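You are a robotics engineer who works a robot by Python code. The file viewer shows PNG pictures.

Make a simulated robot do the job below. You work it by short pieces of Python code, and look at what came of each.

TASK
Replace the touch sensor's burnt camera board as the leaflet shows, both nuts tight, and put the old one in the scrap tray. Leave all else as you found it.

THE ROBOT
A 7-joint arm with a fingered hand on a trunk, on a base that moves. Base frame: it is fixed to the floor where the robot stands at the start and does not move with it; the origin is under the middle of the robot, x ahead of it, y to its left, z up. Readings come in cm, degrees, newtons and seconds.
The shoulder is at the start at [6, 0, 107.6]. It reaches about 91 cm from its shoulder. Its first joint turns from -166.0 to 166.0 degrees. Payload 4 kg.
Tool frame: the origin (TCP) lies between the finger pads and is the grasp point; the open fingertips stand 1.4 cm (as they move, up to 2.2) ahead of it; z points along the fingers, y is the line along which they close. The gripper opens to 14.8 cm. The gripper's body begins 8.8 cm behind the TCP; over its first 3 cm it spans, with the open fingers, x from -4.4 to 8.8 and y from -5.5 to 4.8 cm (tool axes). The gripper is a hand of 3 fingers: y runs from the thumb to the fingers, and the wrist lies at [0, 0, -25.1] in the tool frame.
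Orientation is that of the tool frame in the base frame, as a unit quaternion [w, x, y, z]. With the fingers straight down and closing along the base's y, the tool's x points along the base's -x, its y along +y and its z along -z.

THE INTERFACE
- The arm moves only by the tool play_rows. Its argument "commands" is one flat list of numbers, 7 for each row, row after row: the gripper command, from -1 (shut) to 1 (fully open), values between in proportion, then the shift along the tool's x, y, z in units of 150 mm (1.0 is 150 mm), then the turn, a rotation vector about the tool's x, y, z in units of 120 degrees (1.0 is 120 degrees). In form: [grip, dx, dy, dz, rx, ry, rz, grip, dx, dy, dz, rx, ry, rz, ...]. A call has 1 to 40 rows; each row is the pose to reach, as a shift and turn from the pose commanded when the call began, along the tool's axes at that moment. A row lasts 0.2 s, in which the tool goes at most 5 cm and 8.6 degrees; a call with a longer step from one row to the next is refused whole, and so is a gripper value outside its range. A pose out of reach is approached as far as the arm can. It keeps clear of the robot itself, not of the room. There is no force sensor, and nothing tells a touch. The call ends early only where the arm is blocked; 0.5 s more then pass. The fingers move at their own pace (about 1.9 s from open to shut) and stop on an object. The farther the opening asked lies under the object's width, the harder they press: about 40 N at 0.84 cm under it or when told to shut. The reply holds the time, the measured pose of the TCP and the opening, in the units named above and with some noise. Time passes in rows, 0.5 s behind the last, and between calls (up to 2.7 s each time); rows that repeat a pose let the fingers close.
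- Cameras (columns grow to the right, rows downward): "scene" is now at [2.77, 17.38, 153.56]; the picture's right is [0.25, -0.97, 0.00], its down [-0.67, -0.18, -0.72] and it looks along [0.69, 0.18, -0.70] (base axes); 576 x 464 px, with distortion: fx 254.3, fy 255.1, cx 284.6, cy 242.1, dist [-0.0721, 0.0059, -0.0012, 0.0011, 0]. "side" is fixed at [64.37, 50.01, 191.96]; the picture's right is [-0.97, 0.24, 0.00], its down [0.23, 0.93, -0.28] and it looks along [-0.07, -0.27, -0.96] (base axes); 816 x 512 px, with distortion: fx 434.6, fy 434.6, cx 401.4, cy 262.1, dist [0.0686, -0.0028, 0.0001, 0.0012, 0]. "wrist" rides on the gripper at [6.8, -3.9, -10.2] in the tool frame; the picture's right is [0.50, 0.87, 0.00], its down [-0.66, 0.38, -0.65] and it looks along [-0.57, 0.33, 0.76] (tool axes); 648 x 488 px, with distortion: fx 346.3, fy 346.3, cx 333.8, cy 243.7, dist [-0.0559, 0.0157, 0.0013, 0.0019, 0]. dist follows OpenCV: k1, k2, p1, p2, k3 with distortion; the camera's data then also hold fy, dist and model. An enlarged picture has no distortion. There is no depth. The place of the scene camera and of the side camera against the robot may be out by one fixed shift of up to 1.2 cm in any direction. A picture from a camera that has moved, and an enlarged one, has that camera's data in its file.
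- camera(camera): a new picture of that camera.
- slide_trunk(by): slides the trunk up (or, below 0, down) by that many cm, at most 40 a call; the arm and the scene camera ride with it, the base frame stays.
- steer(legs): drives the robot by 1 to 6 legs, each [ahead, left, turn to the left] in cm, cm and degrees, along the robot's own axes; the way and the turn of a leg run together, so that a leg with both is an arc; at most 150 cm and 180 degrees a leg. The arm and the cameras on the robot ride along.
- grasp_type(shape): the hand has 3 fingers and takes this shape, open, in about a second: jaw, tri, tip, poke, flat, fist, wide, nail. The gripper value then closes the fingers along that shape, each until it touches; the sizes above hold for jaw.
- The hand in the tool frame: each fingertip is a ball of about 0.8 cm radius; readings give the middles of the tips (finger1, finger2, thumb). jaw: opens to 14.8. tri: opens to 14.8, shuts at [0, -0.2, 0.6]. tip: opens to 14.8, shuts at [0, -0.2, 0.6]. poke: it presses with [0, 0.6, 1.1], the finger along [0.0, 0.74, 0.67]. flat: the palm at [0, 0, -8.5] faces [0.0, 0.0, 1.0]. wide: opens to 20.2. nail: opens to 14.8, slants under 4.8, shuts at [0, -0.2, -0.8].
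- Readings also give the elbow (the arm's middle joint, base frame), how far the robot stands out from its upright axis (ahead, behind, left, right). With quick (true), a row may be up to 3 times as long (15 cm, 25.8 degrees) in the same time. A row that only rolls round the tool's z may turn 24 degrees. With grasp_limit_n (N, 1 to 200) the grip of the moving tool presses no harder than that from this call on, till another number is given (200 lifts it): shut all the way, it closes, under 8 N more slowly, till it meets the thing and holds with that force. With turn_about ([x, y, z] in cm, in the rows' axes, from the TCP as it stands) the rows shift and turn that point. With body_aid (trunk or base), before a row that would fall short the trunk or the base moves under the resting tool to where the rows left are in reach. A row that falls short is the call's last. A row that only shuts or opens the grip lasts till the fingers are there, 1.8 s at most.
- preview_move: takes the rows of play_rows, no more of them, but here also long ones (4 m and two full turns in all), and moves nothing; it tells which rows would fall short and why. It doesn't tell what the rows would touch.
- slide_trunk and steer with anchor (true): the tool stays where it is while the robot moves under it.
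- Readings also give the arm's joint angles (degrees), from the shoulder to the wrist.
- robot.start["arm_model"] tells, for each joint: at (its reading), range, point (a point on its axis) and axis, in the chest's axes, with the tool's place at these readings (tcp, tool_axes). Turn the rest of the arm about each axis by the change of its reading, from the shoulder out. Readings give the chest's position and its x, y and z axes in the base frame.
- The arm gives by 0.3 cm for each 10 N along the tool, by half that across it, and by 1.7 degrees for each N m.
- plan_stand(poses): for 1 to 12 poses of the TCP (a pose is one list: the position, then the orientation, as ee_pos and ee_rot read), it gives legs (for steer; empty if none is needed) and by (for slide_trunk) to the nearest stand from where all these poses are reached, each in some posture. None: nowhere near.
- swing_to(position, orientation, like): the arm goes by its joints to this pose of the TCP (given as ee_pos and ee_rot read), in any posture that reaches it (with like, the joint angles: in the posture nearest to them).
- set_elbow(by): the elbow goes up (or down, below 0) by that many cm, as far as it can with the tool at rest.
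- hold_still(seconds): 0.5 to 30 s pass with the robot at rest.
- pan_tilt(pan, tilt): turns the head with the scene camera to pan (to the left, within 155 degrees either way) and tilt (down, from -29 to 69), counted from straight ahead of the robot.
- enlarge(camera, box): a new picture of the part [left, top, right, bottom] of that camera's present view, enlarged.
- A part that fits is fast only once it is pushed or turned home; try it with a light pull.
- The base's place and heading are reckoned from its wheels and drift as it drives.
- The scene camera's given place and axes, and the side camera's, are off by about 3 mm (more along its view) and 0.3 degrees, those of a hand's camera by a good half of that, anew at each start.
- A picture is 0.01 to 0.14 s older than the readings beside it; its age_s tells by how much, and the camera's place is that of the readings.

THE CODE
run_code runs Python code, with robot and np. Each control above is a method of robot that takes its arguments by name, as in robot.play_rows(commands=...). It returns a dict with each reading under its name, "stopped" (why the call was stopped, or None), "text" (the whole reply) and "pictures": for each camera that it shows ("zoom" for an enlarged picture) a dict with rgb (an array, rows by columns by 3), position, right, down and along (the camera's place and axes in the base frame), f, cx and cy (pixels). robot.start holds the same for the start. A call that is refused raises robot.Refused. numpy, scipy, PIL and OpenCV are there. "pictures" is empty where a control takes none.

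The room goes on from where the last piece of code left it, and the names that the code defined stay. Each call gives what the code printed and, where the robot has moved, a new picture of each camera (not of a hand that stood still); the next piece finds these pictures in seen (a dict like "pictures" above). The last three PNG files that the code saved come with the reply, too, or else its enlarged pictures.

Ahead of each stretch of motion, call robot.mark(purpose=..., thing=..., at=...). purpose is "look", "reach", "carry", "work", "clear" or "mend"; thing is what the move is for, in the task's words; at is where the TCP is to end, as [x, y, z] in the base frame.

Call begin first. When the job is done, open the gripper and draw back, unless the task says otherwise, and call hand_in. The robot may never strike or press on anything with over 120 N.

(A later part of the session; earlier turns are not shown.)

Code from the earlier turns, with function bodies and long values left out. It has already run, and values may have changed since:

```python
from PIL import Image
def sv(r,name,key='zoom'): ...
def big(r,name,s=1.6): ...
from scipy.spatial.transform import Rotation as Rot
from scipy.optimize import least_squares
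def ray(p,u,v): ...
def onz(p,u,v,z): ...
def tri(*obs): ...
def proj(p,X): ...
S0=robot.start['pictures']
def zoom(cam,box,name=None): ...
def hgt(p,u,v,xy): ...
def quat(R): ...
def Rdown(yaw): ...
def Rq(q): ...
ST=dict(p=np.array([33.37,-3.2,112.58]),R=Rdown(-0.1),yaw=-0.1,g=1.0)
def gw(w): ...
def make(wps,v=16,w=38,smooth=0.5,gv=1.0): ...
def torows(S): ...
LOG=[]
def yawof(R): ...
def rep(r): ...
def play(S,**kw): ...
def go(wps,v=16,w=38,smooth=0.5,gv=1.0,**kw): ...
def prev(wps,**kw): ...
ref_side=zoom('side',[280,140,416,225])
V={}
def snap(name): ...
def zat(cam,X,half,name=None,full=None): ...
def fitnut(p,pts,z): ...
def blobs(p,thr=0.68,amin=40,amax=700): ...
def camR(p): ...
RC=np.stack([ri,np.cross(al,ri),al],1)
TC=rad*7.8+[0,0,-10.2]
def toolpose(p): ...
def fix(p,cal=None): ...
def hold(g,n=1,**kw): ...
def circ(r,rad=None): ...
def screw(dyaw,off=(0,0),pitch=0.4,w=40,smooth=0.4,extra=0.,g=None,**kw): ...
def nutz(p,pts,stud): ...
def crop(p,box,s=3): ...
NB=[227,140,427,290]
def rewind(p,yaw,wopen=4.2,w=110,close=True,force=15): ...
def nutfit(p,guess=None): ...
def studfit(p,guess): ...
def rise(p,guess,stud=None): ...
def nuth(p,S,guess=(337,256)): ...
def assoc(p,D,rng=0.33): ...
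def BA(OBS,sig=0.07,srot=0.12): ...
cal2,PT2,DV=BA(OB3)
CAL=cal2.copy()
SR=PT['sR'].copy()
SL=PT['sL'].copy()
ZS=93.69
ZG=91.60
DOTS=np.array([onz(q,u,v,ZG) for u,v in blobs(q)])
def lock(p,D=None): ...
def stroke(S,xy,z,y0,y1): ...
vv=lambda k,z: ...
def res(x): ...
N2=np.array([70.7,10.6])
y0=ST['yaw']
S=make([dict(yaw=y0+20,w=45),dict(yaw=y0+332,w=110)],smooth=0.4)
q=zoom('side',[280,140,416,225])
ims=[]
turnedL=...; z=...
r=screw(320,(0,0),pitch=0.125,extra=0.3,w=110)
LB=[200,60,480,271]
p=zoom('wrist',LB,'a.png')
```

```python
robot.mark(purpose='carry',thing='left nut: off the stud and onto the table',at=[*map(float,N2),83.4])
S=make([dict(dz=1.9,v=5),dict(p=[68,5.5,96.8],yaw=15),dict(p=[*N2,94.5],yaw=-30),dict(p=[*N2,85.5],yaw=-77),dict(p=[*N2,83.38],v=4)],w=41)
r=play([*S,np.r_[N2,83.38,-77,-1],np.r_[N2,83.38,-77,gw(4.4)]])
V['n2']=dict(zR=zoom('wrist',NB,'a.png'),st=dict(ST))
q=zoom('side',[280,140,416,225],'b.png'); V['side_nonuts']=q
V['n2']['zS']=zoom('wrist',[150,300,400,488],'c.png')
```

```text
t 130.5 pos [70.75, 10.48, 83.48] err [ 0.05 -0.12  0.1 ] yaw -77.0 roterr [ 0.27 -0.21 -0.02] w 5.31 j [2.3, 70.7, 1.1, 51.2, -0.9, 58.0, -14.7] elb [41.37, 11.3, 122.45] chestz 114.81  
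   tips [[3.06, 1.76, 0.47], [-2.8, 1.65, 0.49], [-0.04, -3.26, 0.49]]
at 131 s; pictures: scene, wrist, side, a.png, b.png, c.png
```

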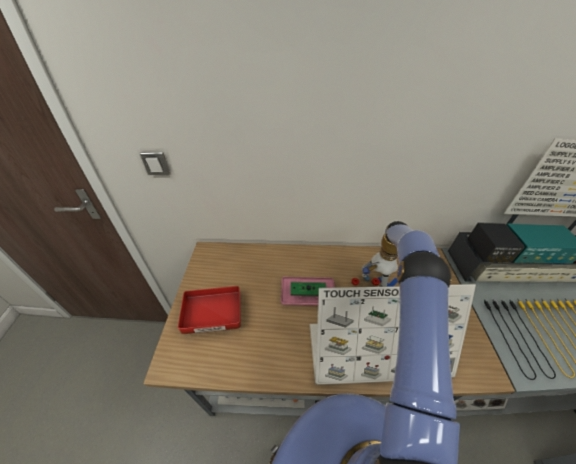

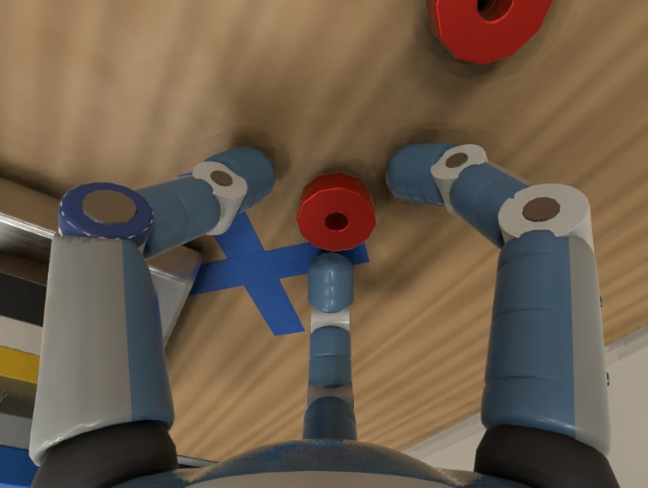

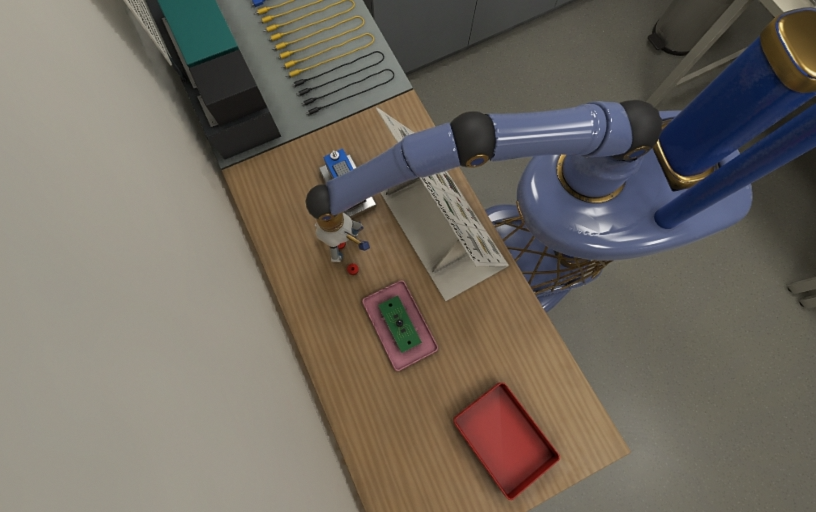

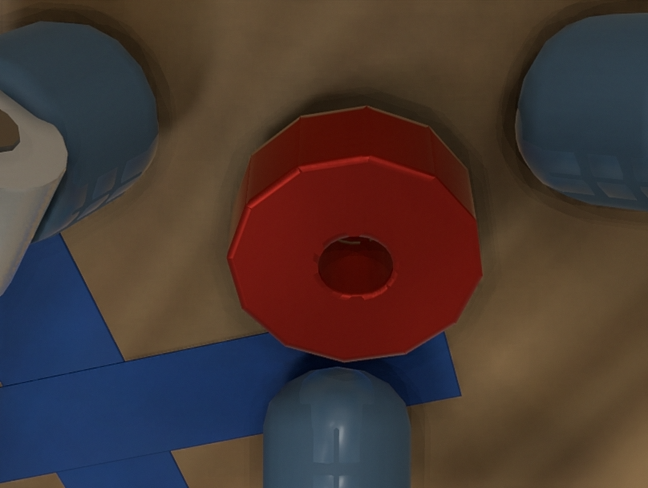

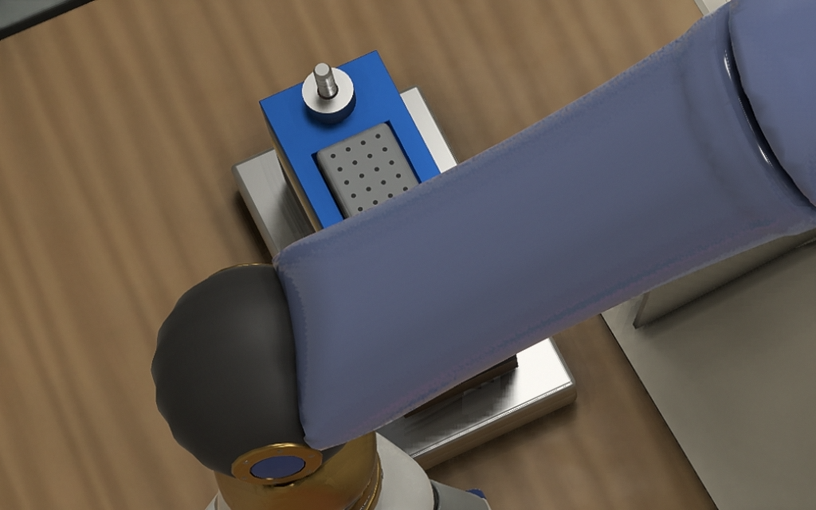

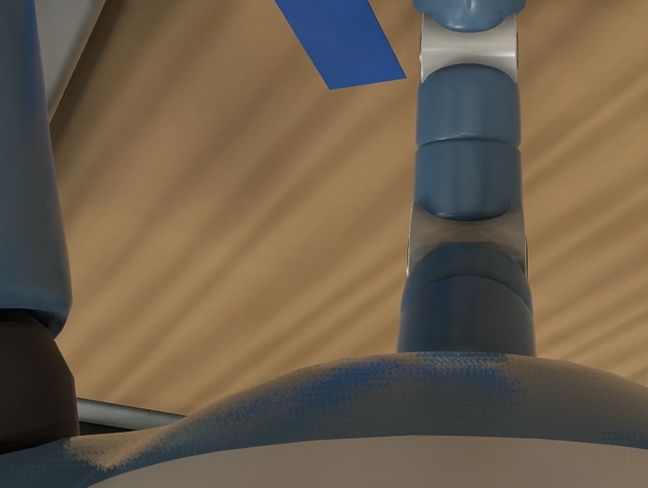

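```python
def tcam(p):
    """the same picture, with its camera in the tool frame"""
    q=dict(p); q['position']=TC.copy(); q['right'],q['down'],q['along']=RC.T; return fix(q)
def onplane(p,u,v,nrm,dist):
    o,d=ray(p,u,v); return o+d*(dist-o@nrm)/(d@nrm)
w=tcam(S0['wrist']); ex=np.array([1.,0,0]); e1=np.array([0.5,-0.866,0]); r1=np.array([0.866,0.5,0])
data={14.8:[(63,200),(85,119),(594,206),(571,121)],7.59:[(73,203),(185,162),(574,207),(494,147)],5.9:[(96,205),(208,171),(550,208),(470,154)],4.83:[(113,207),(222,177),(535,210),(455,161)],2.6:[(143,211),(249,187),(504,215),(426,172)]}
for hw in (0.8,0.95):
  print('half width',hw)
  for k,v in data.items():
    T=[onplane(w,*v[0],ex,hw),onplane(w,*v[1],ex,hw)]; F=[onplane(w,*v[2],e1,hw),onplane(w,*v[3],e1,hw)]
    print(k,'thumb (r,z)',[(round(-x[1],2),round(x[2],2)) for x in T],'f1',[(round(x@r1,2),round(x[2],2)) for x in F])
# outline of the thumb's first link at opening 7.6, in its middle plane and at its face
for pt in [(166,417),(112,246),(25,473),(16,240),(20,210),(121,215)]:
    print(pt,[(round(-x[1],2),round(x[2],2)) for x in (onplane(w,*pt,ex,0.0),onplane(w,*pt,ex,0.85))])
f2=np.array([-0.866,0.5,0])
for X in ([*(f2*4.6)[:2],0.6],): print(proj(w,X),proj(w,np.array(X)+0.8*np.array([0.5,0.866,0])))
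Image.fromarray(V['v1']['full']['rgb']).resize((1296,976),Image.BICUBIC).save('a.png')
```

```text
half width 0.8
14.8 thumb (r,z) [(np.float64(6.84), np.float64(-4.32)), (np.float64(7.97), np.float64(-1.29))] f1 [(np.float64(6.77), np.float64(-4.49)), (np.float64(7.87), np.float64(-1.35))]
7.59 thumb (r,z) [(np.float64(6.65), np.float64(-4.3)), (np.float64(5.26), np.float64(-1.21))] f1 [(np.float64(6.46), np.float64(-4.32)), (np.float64(5.96), np.float64(-0.95))]
5.9 thumb (r,z) [(np.float64(6.28), np.float64(-4.11)), (np.float64(4.59), np.float64(-1.14))] f1 [(np.float64(6.08), np.float64(-4.09)), (np.float64(5.31), np.float64(-0.76))]
4.83 thumb (r,z) [(np.float64(5.98), np.float64(-3.98)), (np.float64(4.16), np.float64(-1.13))] f1 [(np.float64(5.81), np.float64(-3.97)), (np.float64(4.85), np.float64(-0.77))]
2.6 thumb (r,z) [(np.float64(5.42), np.float64(-3.74)), (np.float64(3.32), np.float64(-1.02))] f1 [(np.float64(5.2), np.float64(-3.75)), (np.float64(3.95), np.float64(-0.65))]
half width 0.95
14.8 thumb (r,z) [(np.float64(6.76), np.float64(-4.46)), (np.float64(7.87), np.float64(-1.5))] f1 [(np.float64(6.7), np.float64(-4.63)), (np.float64(7.77), np.float64(-1.57))]
7.59 thumb (r,z) [(np.float64(6.58), np.float64(-4.44)), (np.float64(5.23), np.float64(-1.42))] f1 [(np.float64(6.41), np.float64(-4.46)), (np.float64(5.91), np.float64(-1.18))]
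5.9 thumb (r,z) [(np.float64(6.22), np.float64(-4.26)), (np.float64(4.57), np.float64(-1.36))] f1 [(np.float64(6.03), np.float64(-4.24)), (np.float64(5.28), np.float64(-1.0))]
4.83 thumb (r,z) [(np.float64(5.93), np.float64(-4.13)), (np.float64(4.15), np.float64(-1.35))] f1 [(np.float64(5.77), np.float64(-4.13)), (np.float64(4.83), np.float64(-1.0))]
2.6 thumb (r,z) [(np.float64(5.38), np.float64(-3.9)), (np.float64(3.33), np.float64(-1.24))] f1 [(np.float64(5.18), np.float64(-3.91)), (np.float64(3.95), np.float64(-0.88))]
(166, 417) [(np.float64(3.32), np.float64(-7.66)), (np.float64(3.39), np.float64(-7.97))]
(112, 246) [(np.float64(5.73), np.float64(-4.36)), (np.float64(5.5), np.float64(-5.07))]
(25, 473) [(np.float64(4.92), np.float64(-8.8)), (np.float64(4.8), np.float64(-8.97))]
(16, 240) [(np.float64(7.29), np.float64(-5.06)), (np.float64(6.88), np.float64(-5.69))]
(20, 210) [(np.float64(7.69), np.float64(-4.29)), (np.float64(7.23), np.float64(-5.01))]
(121, 215) [(np.float64(5.98), np.float64(-3.33)), (np.float64(5.73), np.float64(-4.17))]
[[330.483 295.044]] [[347.338 295.058]]
at 131 s; pictures: a.png
```

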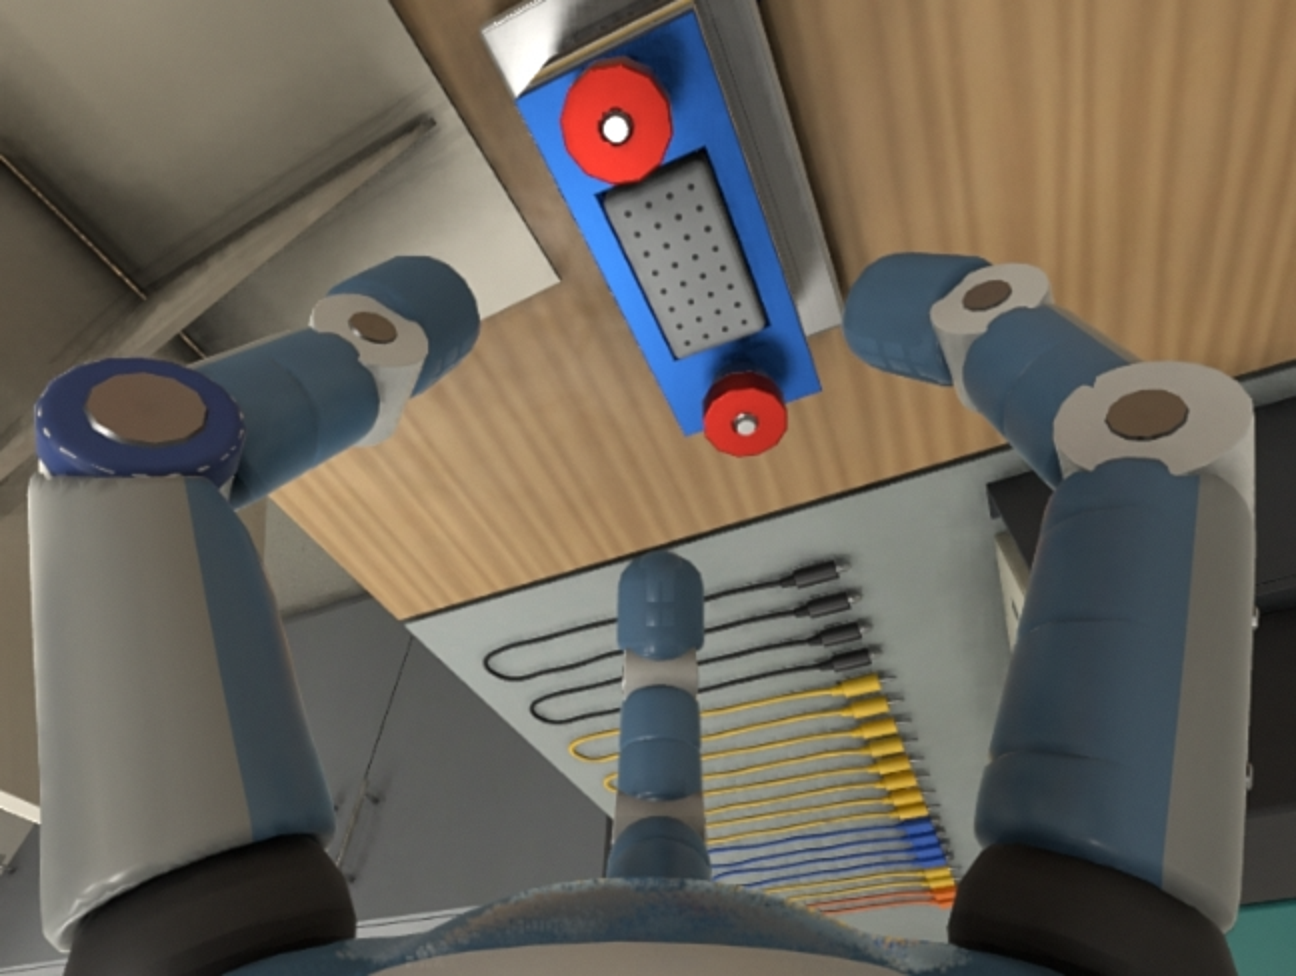

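```python
tt=(SL-SR)[:2]; tt/=np.linalg.norm(tt); nn=np.array([tt[1],-tt[0]]); CC=(SL+SR)[:2]/2; YP=float(np.degrees(np.arctan2(tt[1],tt[0]))-180); BIAS=np.array([0.06,-0.04])
print(tt,nn,CC,YP)
GS=CC+1.125*nn-BIAS
robot.mark(purpose='reach',thing='pile of plates above the camera board',at=[*map(float,GS),86.15])
r=go([dict(dz=3,v=8),dict(p=[70.3,8.5,96.5],g=gw(8),yaw=YP),dict(p=[*(GS+0.25*nn),97.3],g=gw(11)),dict(p=[*(GS+0.25*nn),95.5],v=8)])
p=snap('v13'); V['v13']['zL']=zat('wrist',SL-[0,0,1],70,'a.png'); V['v13']['zR']=zat('wrist',SR-[0,0,1],60,'b.png'); V['v13']['zG']=zat('wrist',[*CC,91.6],150,'c.png')
```

```text
[-0.222  0.975] [0.975 0.222] [65.633 -4.504] -77.18962271110988
t 133.7 pos [67.0, -4.16, 95.56] err [ 0.086 -0.001  0.06 ] yaw -77.2 roterr [ 0.27 -0.21  0.17] w 10.88 j [16.5, 56.0, 1.1, 58.4, -0.7, 65.5, -28.8] elb [36.88, 4.01, 130.55] chestz 114.81  
   tips [[5.43, 3.05, 0.59], [-5.36, 3.2, 0.55], [0.05, -6.31, 0.54]]
at 134 s; pictures: scene, wrist, side, a.png, b.png, c.png
```

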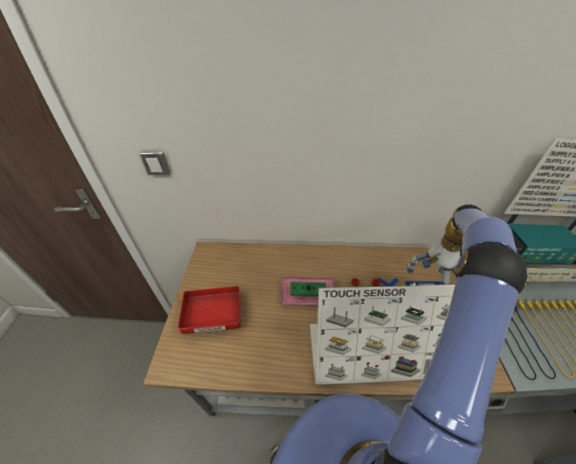

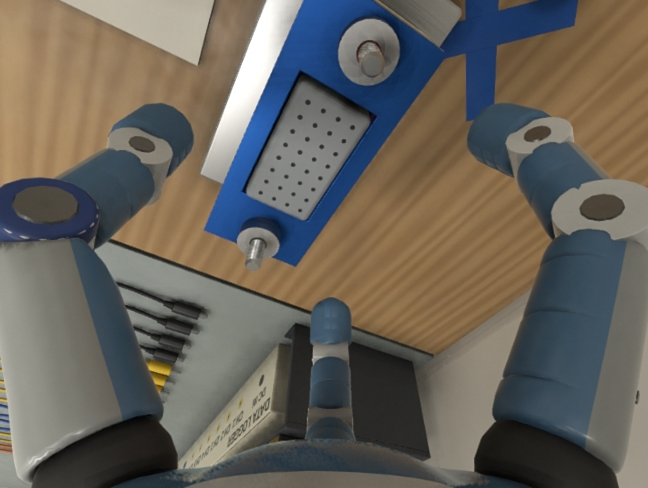

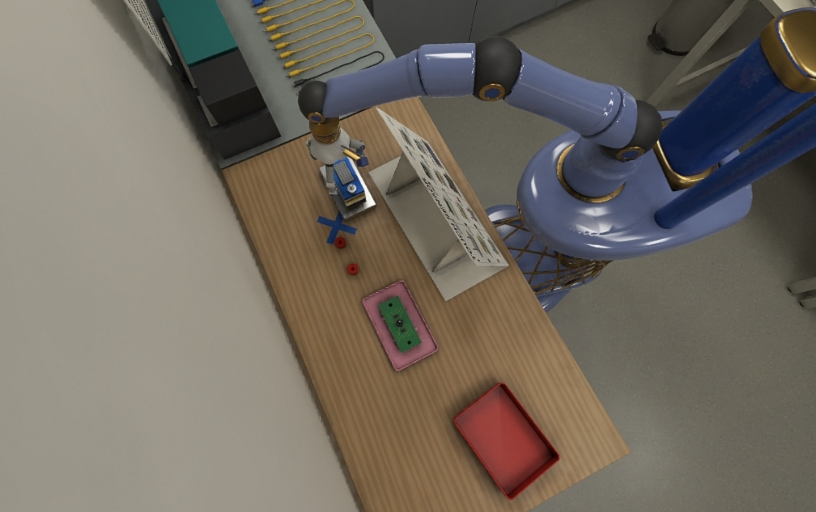

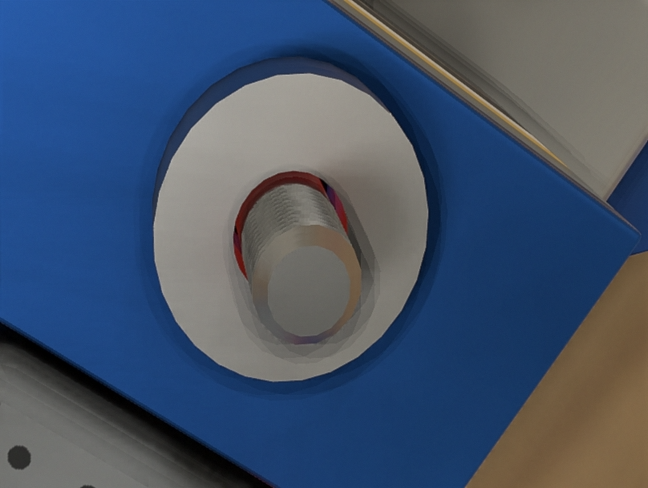

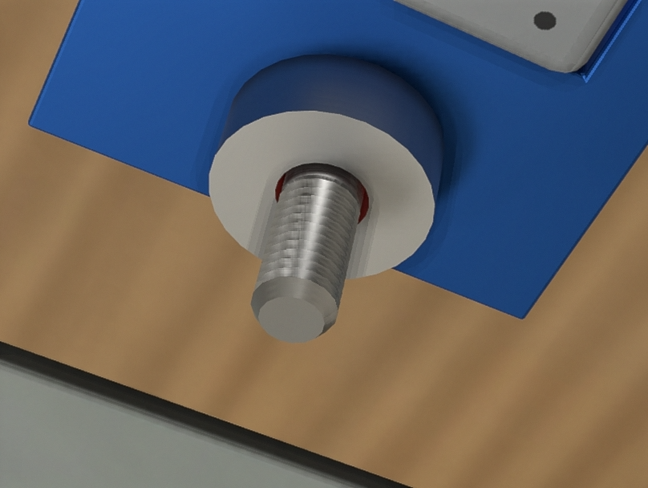

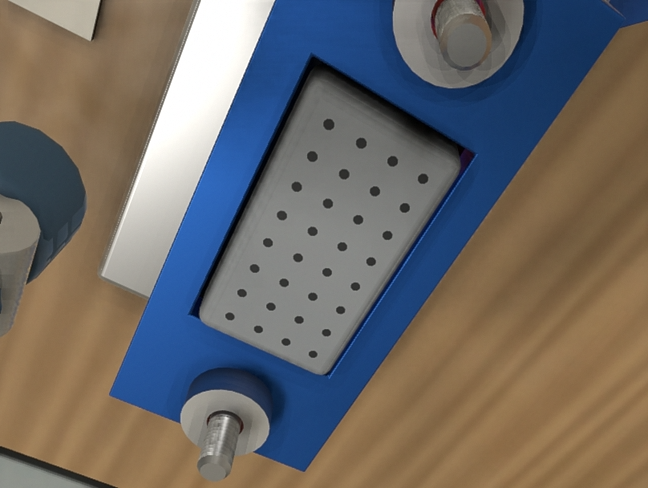

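```python
def tool_from(q):
    """tool pose from a calibrated (fixed) picture"""
    C=camR(q)@Rot.from_rotvec(CAL[3:],degrees=True).as_matrix().T; R=C@RC.T
    return np.array(q['position'])-C@CAL[:3]-R@TC,R
def pnp(p,pairs,sig=0.07,srot=0.12):
    """pairs: (picture, X, (u,v), sigma_px); one common pose correction"""
    def res(x): return np.r_[np.concatenate([(proj(fix(pp,CAL+x),X)[0]-uv)/s for pp,X,uv,s in pairs]),x[:3]/sig,x[3:]/srot]
    o=least_squares(res,np.zeros(6)); return o.x,np.sqrt(np.mean(o.fun**2))
def dotpairs(p,D=None):
    D=DOTS if D is None else D
    return [(p,D[i],np.array([u,v]),0.7) for i,u,v in assoc(fix(p),D,0.28)]
d=V['v13']; prs=dotpairs(d['zG'])+[(d['zL'],SL,np.array([307,291]),1.5),(d['zR'],SR,np.array([291,320]),1.5)]
x,e=pnp(d['zG'],prs); DV['v13']=x; t,R=tool_from(fix(d['zG'],CAL+x)); print(len(prs),x,e,'tool',t,t-ST['p'],Rot.from_matrix(R@Rdown(YP).T).as_rotvec(degrees=True))
qL=fix(d['zL'],CAL+x)
print('collar dia',np.linalg.norm(onz(qL,153,232,92.1)-onz(qL,428,222,92.1)),'bore',np.linalg.norm(onz(qL,234,240,92.1)-onz(qL,348,228,92.1)),'tip',np.linalg.norm(onz(qL,267,293,ZS)-onz(qL,348,289,ZS)),'stud',np.linalg.norm(onz(qL,251,287,ZS-.2)-onz(qL,362,281,ZS-.2)))
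print('collar top z',hgt(qL,291,227,SL[:2]))
r=go([dict(p=[*(GS+0.25*nn),88.5],v=9),dict(p=[*(GS+0.05*nn),86.15],v=5,g=gw(10))])
p=snap('v14'); zoom('side',[280,140,416,225],'a.png')
```

```text
34 [ 0.038  0.066  0.064 -0.026 -0.017  0.071] 0.26225623675045334 tool [66.96  -4.155 95.457] [ 0.046  0.004 -0.043] [ 0.19  -0.019  0.05 ]
collar dia 2.1812579868970317 bore 0.9064010415072508 tip 0.581124572073128 stud 0.807343741817645
collar top z [64.492  0.615 91.735]
t 135.8 pos [66.76, -4.44, 86.05] err [ 0.041 -0.237 -0.1  ] yaw -77.2 roterr [ 0.27 -0.21  0.17] w 9.84 j [16.7, 64.4, 1.1, 59.4, -0.8, 56.2, -29.0] elb [39.02, 3.26, 126.13] chestz 114.81  
   tips [[4.87, 2.92, 0.62], [-5.02, 2.9, 0.63], [0.02, -5.71, 0.62]]
at 136 s; pictures: scene, wrist, side, a.png
```

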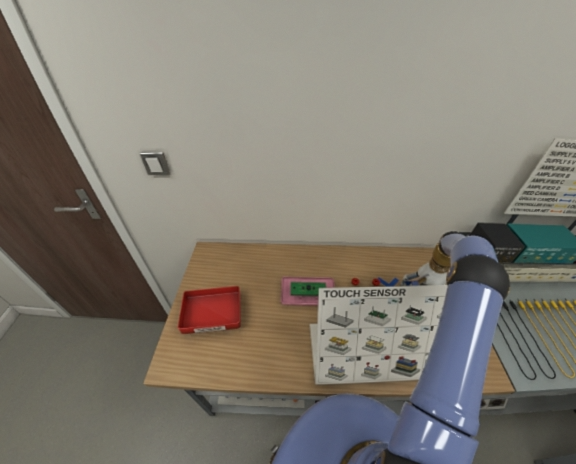

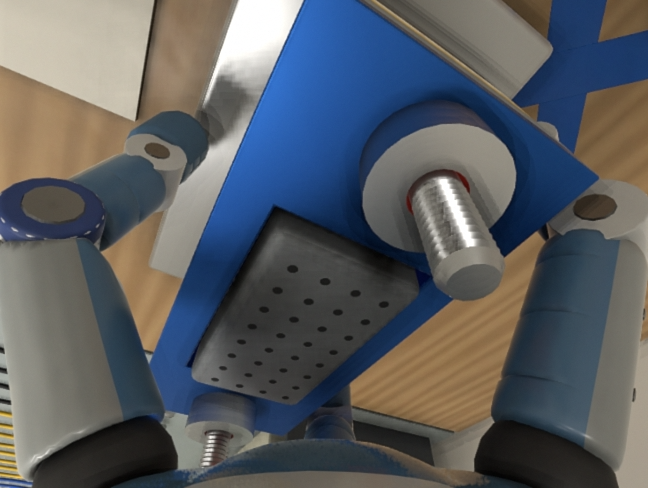

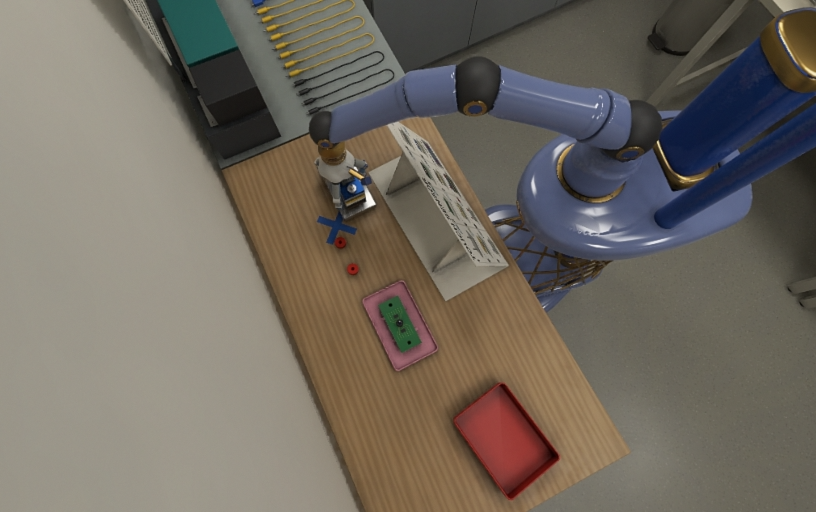

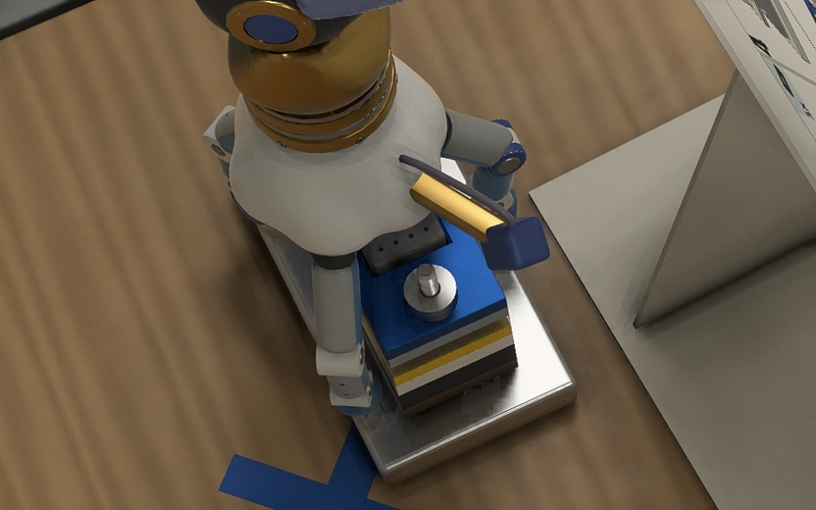

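```python
GB=[170,230,450,441]
def gridpose(p,guess,show=None):
    """pose of the gel's dot grid in the frame of p (an already fixed picture); guess: (R,t) mapping GRID to that frame"""
    B=blobs(p,thr=0.8,amin=25,amax=900); R,t=guess
    best=(-1,None)
    for dx in np.arange(-0.3,0.31,0.05):
        for dy in np.arange(-0.3,0.31,0.05):
            dd=np.linalg.norm(B[:,None]-proj(p,(GRID+[dx,dy,0])@R.T+t)[None],axis=2); sc=np.exp(-(dd.min(1)/6)**2).sum()
            if sc>best[0]: best=(sc,dx,dy)
    x=np.array([best[1],best[2],0,0,0,0.])
    f=lambda x,G: (Rot.from_rotvec(x[3:],degrees=True).apply(G)+x[:3])@R.T+t
    for tol in (10,5,3):
        dd=np.linalg.norm(B[:,None]-proj(p,f(x,GRID))[None],axis=2); ok=dd.min(1)<tol; i=dd.argmin(1)[ok]
        o=least_squares(lambda x:(proj(p,f(x,GRID[i]))-B[ok]).ravel(),x,loss='soft_l1',f_scale=0.5); x=o.x
    return R@Rot.from_rotvec(x[3:],degrees=True).as_matrix(),t+R@x[:3],int(ok.sum()),float(np.sqrt(np.mean(o.fun**2)))
# grid in the pile's own frame: x along the studs (to the left), y away from the robot, z down like the tool; origin mid-studs at the gel's top
RP=Rdown(YP); OP=np.array([*CC,ZG]); G0=(DOTS-OP)@RP
ix=np.round(G0[:,0]/0.69+3.5); iy=np.round(G0[:,1]/0.69+1.5); cx_=np.polyfit(ix-3.5,G0[:,0],1); cy_=np.polyfit(iy-1.5,G0[:,1],1); print(cx_,cy_,np.polyfit(G0[:,0],G0[:,1]-np.polyval(cy_,iy-1.5),1))
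GRID=np.c_[(ix-3.5)*cx_[0],(iy-1.5)*cy_[0],np.zeros(32)]; print('grid rms',np.std(G0-GRID,axis=0))
def inhand(name=None,guess=None):
    p=zoom('wrist',GB,name); g=guess or (np.eye(3),np.array([0,-1.15,-5.47]))
    R,t,n,e=gridpose(tcam(p),g); print('pile in tool',t,'rot',Rot.from_matrix(R).as_rotvec(degrees=True),n,round(e,2)); return R,t
H0=inhand('a.png')
r=hold(-1,grasp_limit_n=15)
H1=inhand('b.png',H0); zoom('side',[280,140,416,225],'c.png')
```

```text
[0.701 0.006] [ 0.701 -0.   ] [-0.001  0.   ]
grid rms [0.001 0.002 0.   ]
pile in tool [ 0.154 -1.182 -5.602] rot [ 0.17  -0.205  0.054] 23 0.05
t 137.7 pos [66.8, -4.46, 86.07] err [ 0.081 -0.257 -0.08 ] yaw -77.2 roterr [ 0.27 -0.21  0.26] w 7.51 j [16.7, 64.4, 1.1, 59.4, -0.9, 56.1, -29.0] elb [39.02, 3.26, 126.13] chestz 114.81  
   tips [[3.9, 2.34, 0.49], [-3.63, 2.16, 0.62], [0.03, -4.8, 0.69]]
pile in tool [ 0.185 -1.226 -5.588] rot [ 0.234 -0.123  0.086] 24 0.05
at 138 s; pictures: scene, wrist, side, a.png, b.png, c.png
```

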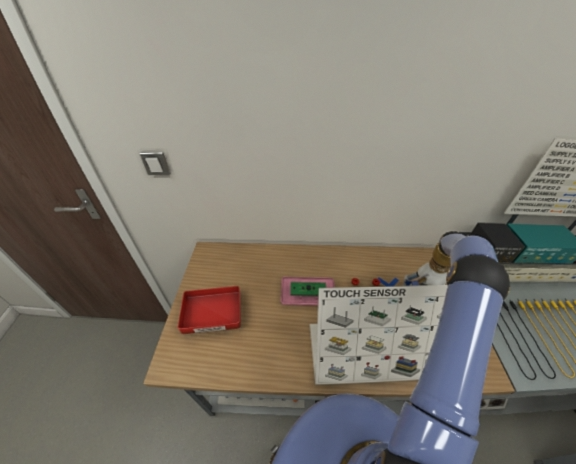

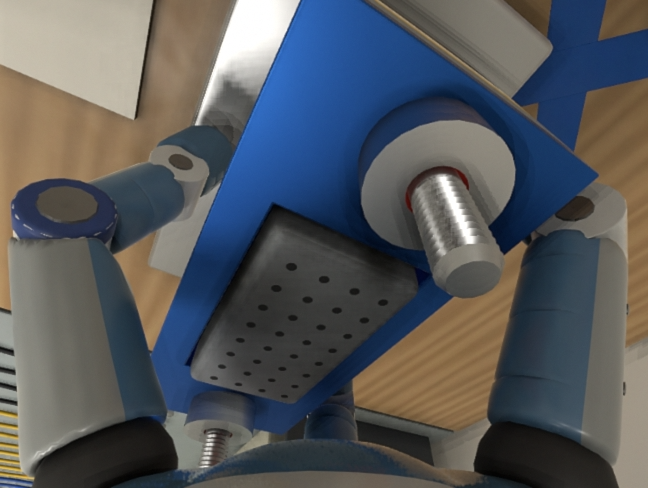

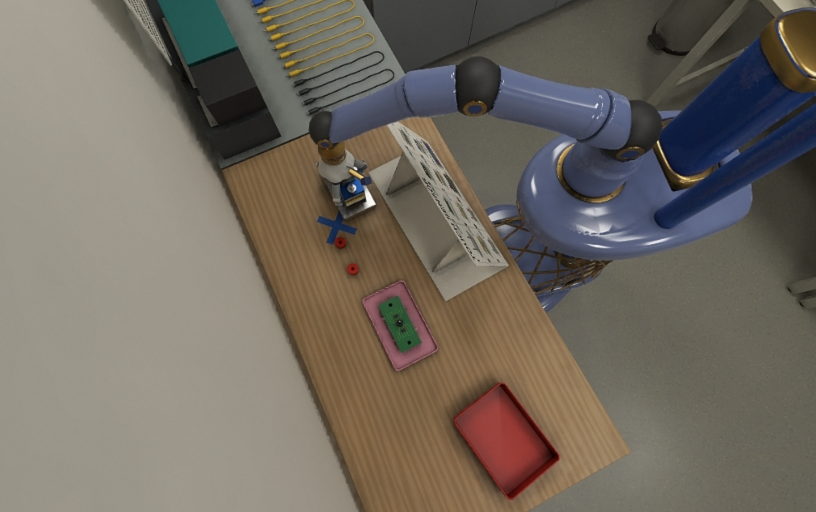

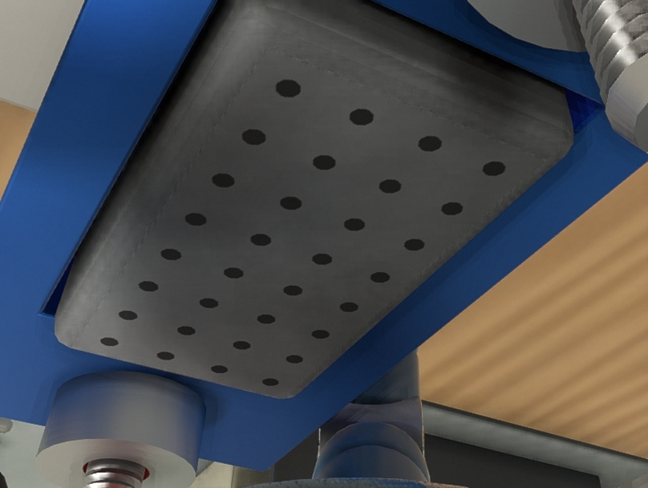

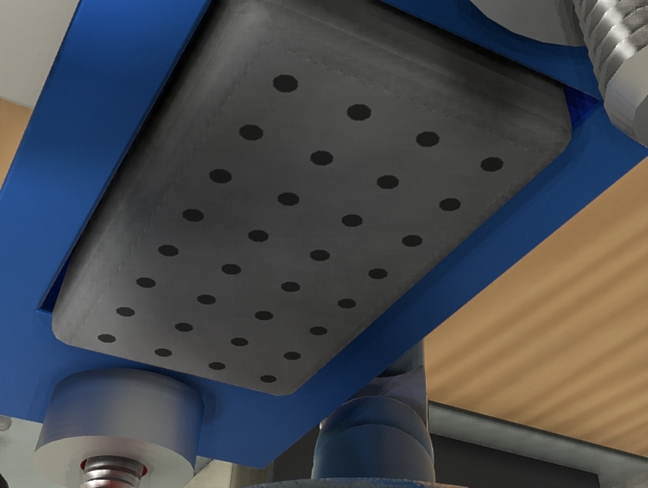

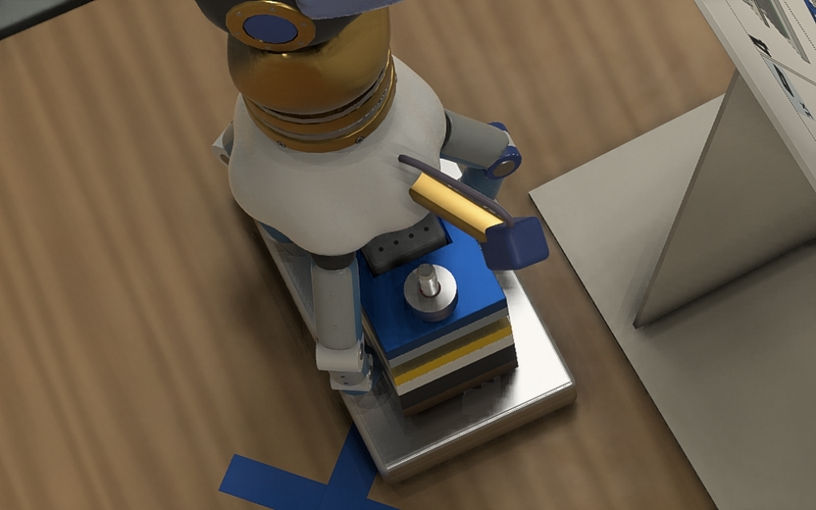

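```python
REF={}
def refs(name):
    REF[name]=dict(full=robot.camera(camera='wrist')['pictures']['wrist'],A=zoom('wrist',[0,0,260,196]),B=zoom('wrist',[388,0,648,196]),side=zoom('side',[280,120,440,220]),st=dict(ST),rd=LOG[-1][1])
    return REF[name]
refs('down')
robot.mark(purpose='carry',thing='pile of plates with the collars: off the studs and onto the table',at=[62.5,14.3,83.4])
r=go([dict(dz=2.0,v=2.5)],smooth=0.4)
H2=inhand('b.png',H1); zoom('side',[280,140,416,225],'c.png')
```

```text
t 139.4 pos [66.93, -4.32, 88.24] err [ 0.211 -0.117  0.09 ] yaw -77.2 roterr [ 0.14  0.18 -0.31] w 6.43 j [16.5, 62.3, 1.0, 59.4, -0.8, 58.4, -28.4] elb [38.26, 3.76, 127.41] chestz 114.81  
   tips [[2.39, 1.99, 0.47], [-2.29, 1.95, 0.39], [-0.01, -4.59, 0.54]]
pile in tool [ 0.122 -1.243 -5.328] rot [ 1.147 -0.171 -0.12 ] 27 0.07
at 139 s; pictures: scene, wrist, side, b.png, c.png
```

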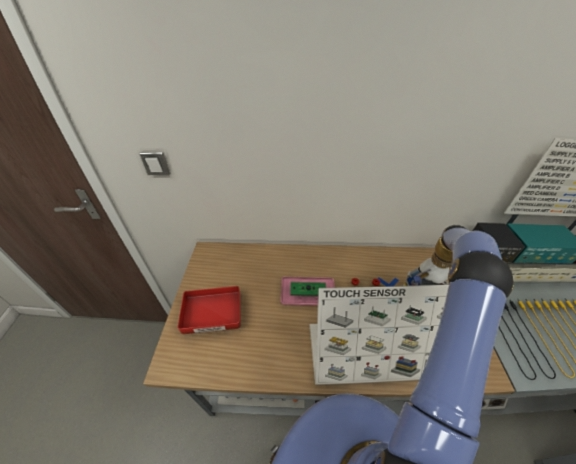

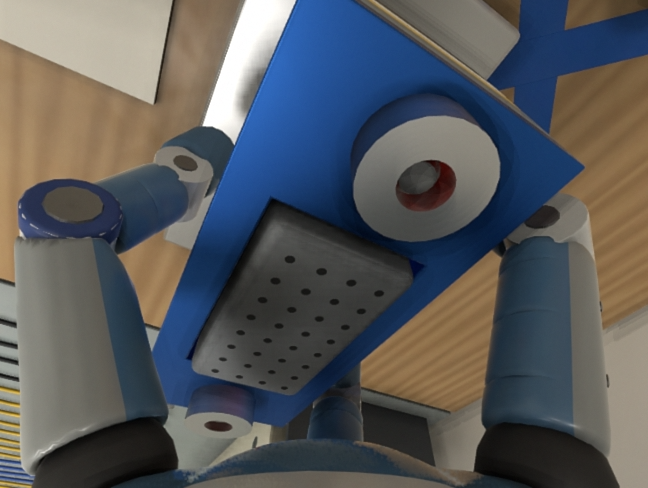

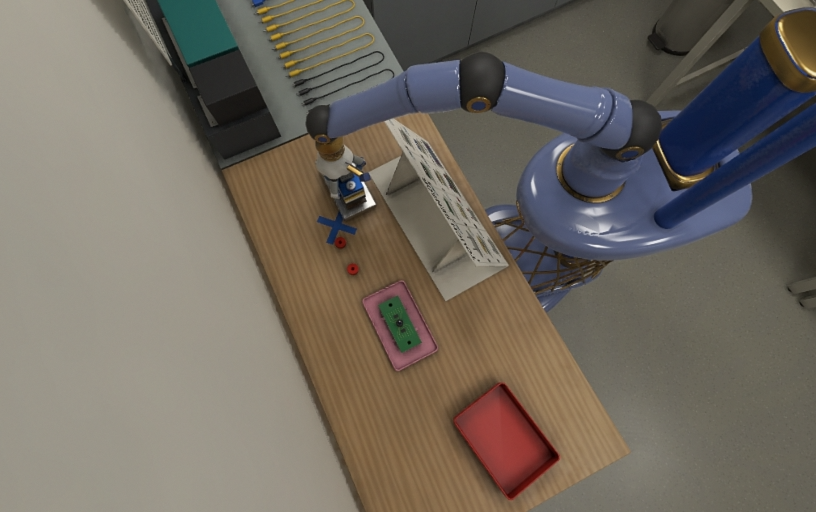

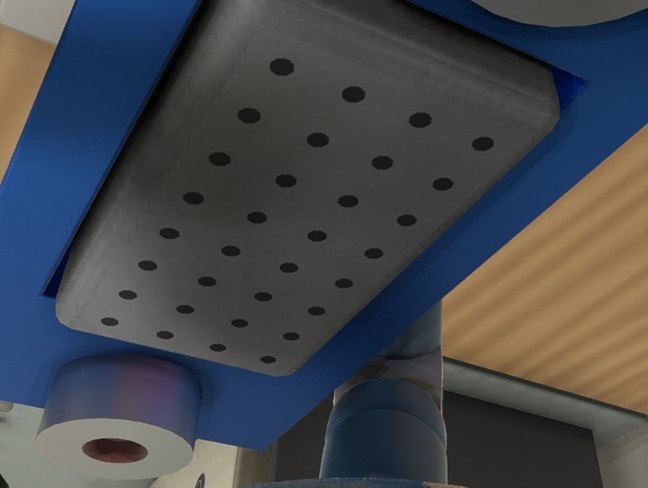

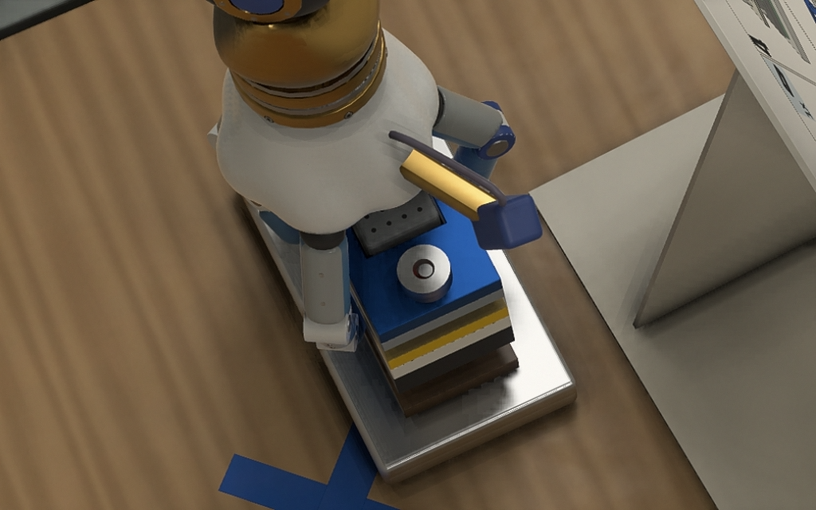

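```python
r=go([dict(dz=3.0,v=3)],smooth=0.4)
H3=inhand('b.png',H2); zoom('side',[280,130,416,215],'c.png')
```

```text
t 141.0 pos [66.89, -4.33, 91.08] err [ 0.171 -0.127 -0.07 ] yaw -77.2 roterr [ 0.16  0.02 -0.31] w 6.34 j [16.5, 59.5, 1.0, 59.7, -0.8, 60.8, -28.4] elb [37.74, 3.72, 128.79] chestz 114.81  
   tips [[2.39, 1.99, 0.47], [-2.2, 2.0, 0.42], [0.0, -4.72, 0.51]]
pile in tool [ 0.107 -1.26  -5.294] rot [ 1.165  0.002 -0.269] 27 0.07
at 141 s; pictures: scene, wrist, side, b.png, c.png
```

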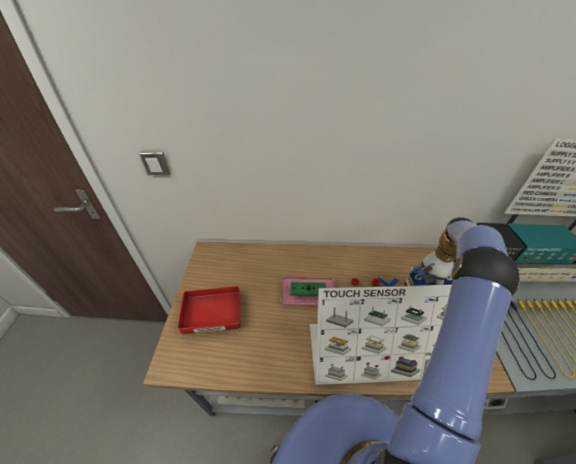

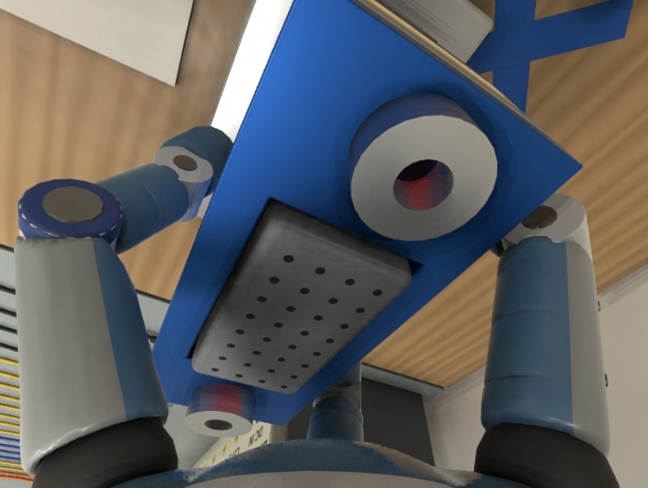

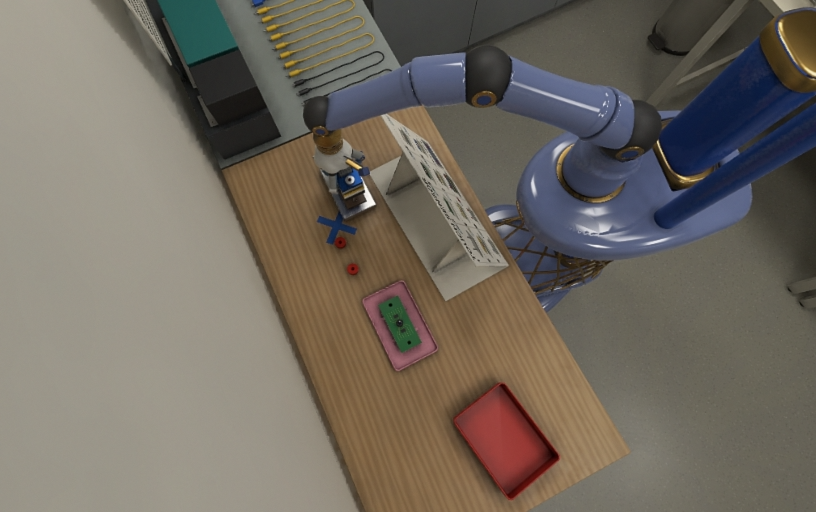

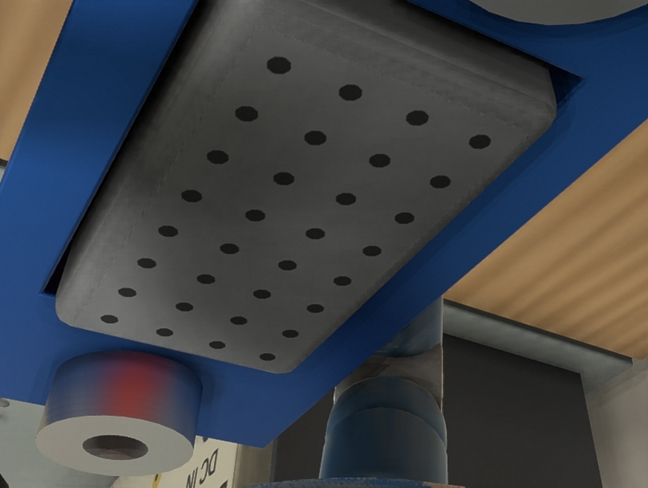

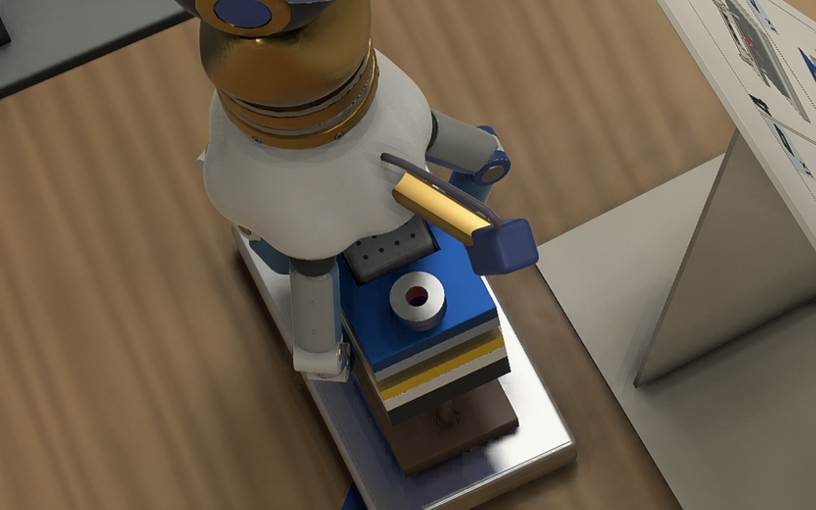

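```python
r=go([dict(dz=3.4,v=3.5)],smooth=0.4)
H4=inhand('b.png',H3); refs('top')['H']=H4
Image.fromarray(np.hstack([REF['top']['A']['rgb'],REF['top']['B']['rgb']])).save('a.png'); Image.fromarray(REF['top']['side']['rgb']).save('c.png')
```

```text
t 142.8 pos [66.88, -4.2, 94.53] err [ 0.161  0.003 -0.02 ] yaw -77.2 roterr [ 0.25 -0.05 -0.22] w 6.36 j [16.5, 56.6, 1.1, 58.9, -0.8, 64.4, -28.5] elb [36.87, 3.85, 130.41] chestz 114.81  
   tips [[2.36, 1.93, 0.23], [-2.2, 1.81, 0.36], [0.0, -4.72, 0.51]]
pile in tool [ 0.045 -1.342 -5.28 ] rot [ 0.814  0.361 -0.201] 25 0.07
at 143 s; pictures: scene, wrist, side, b.png, a.png, c.png
```

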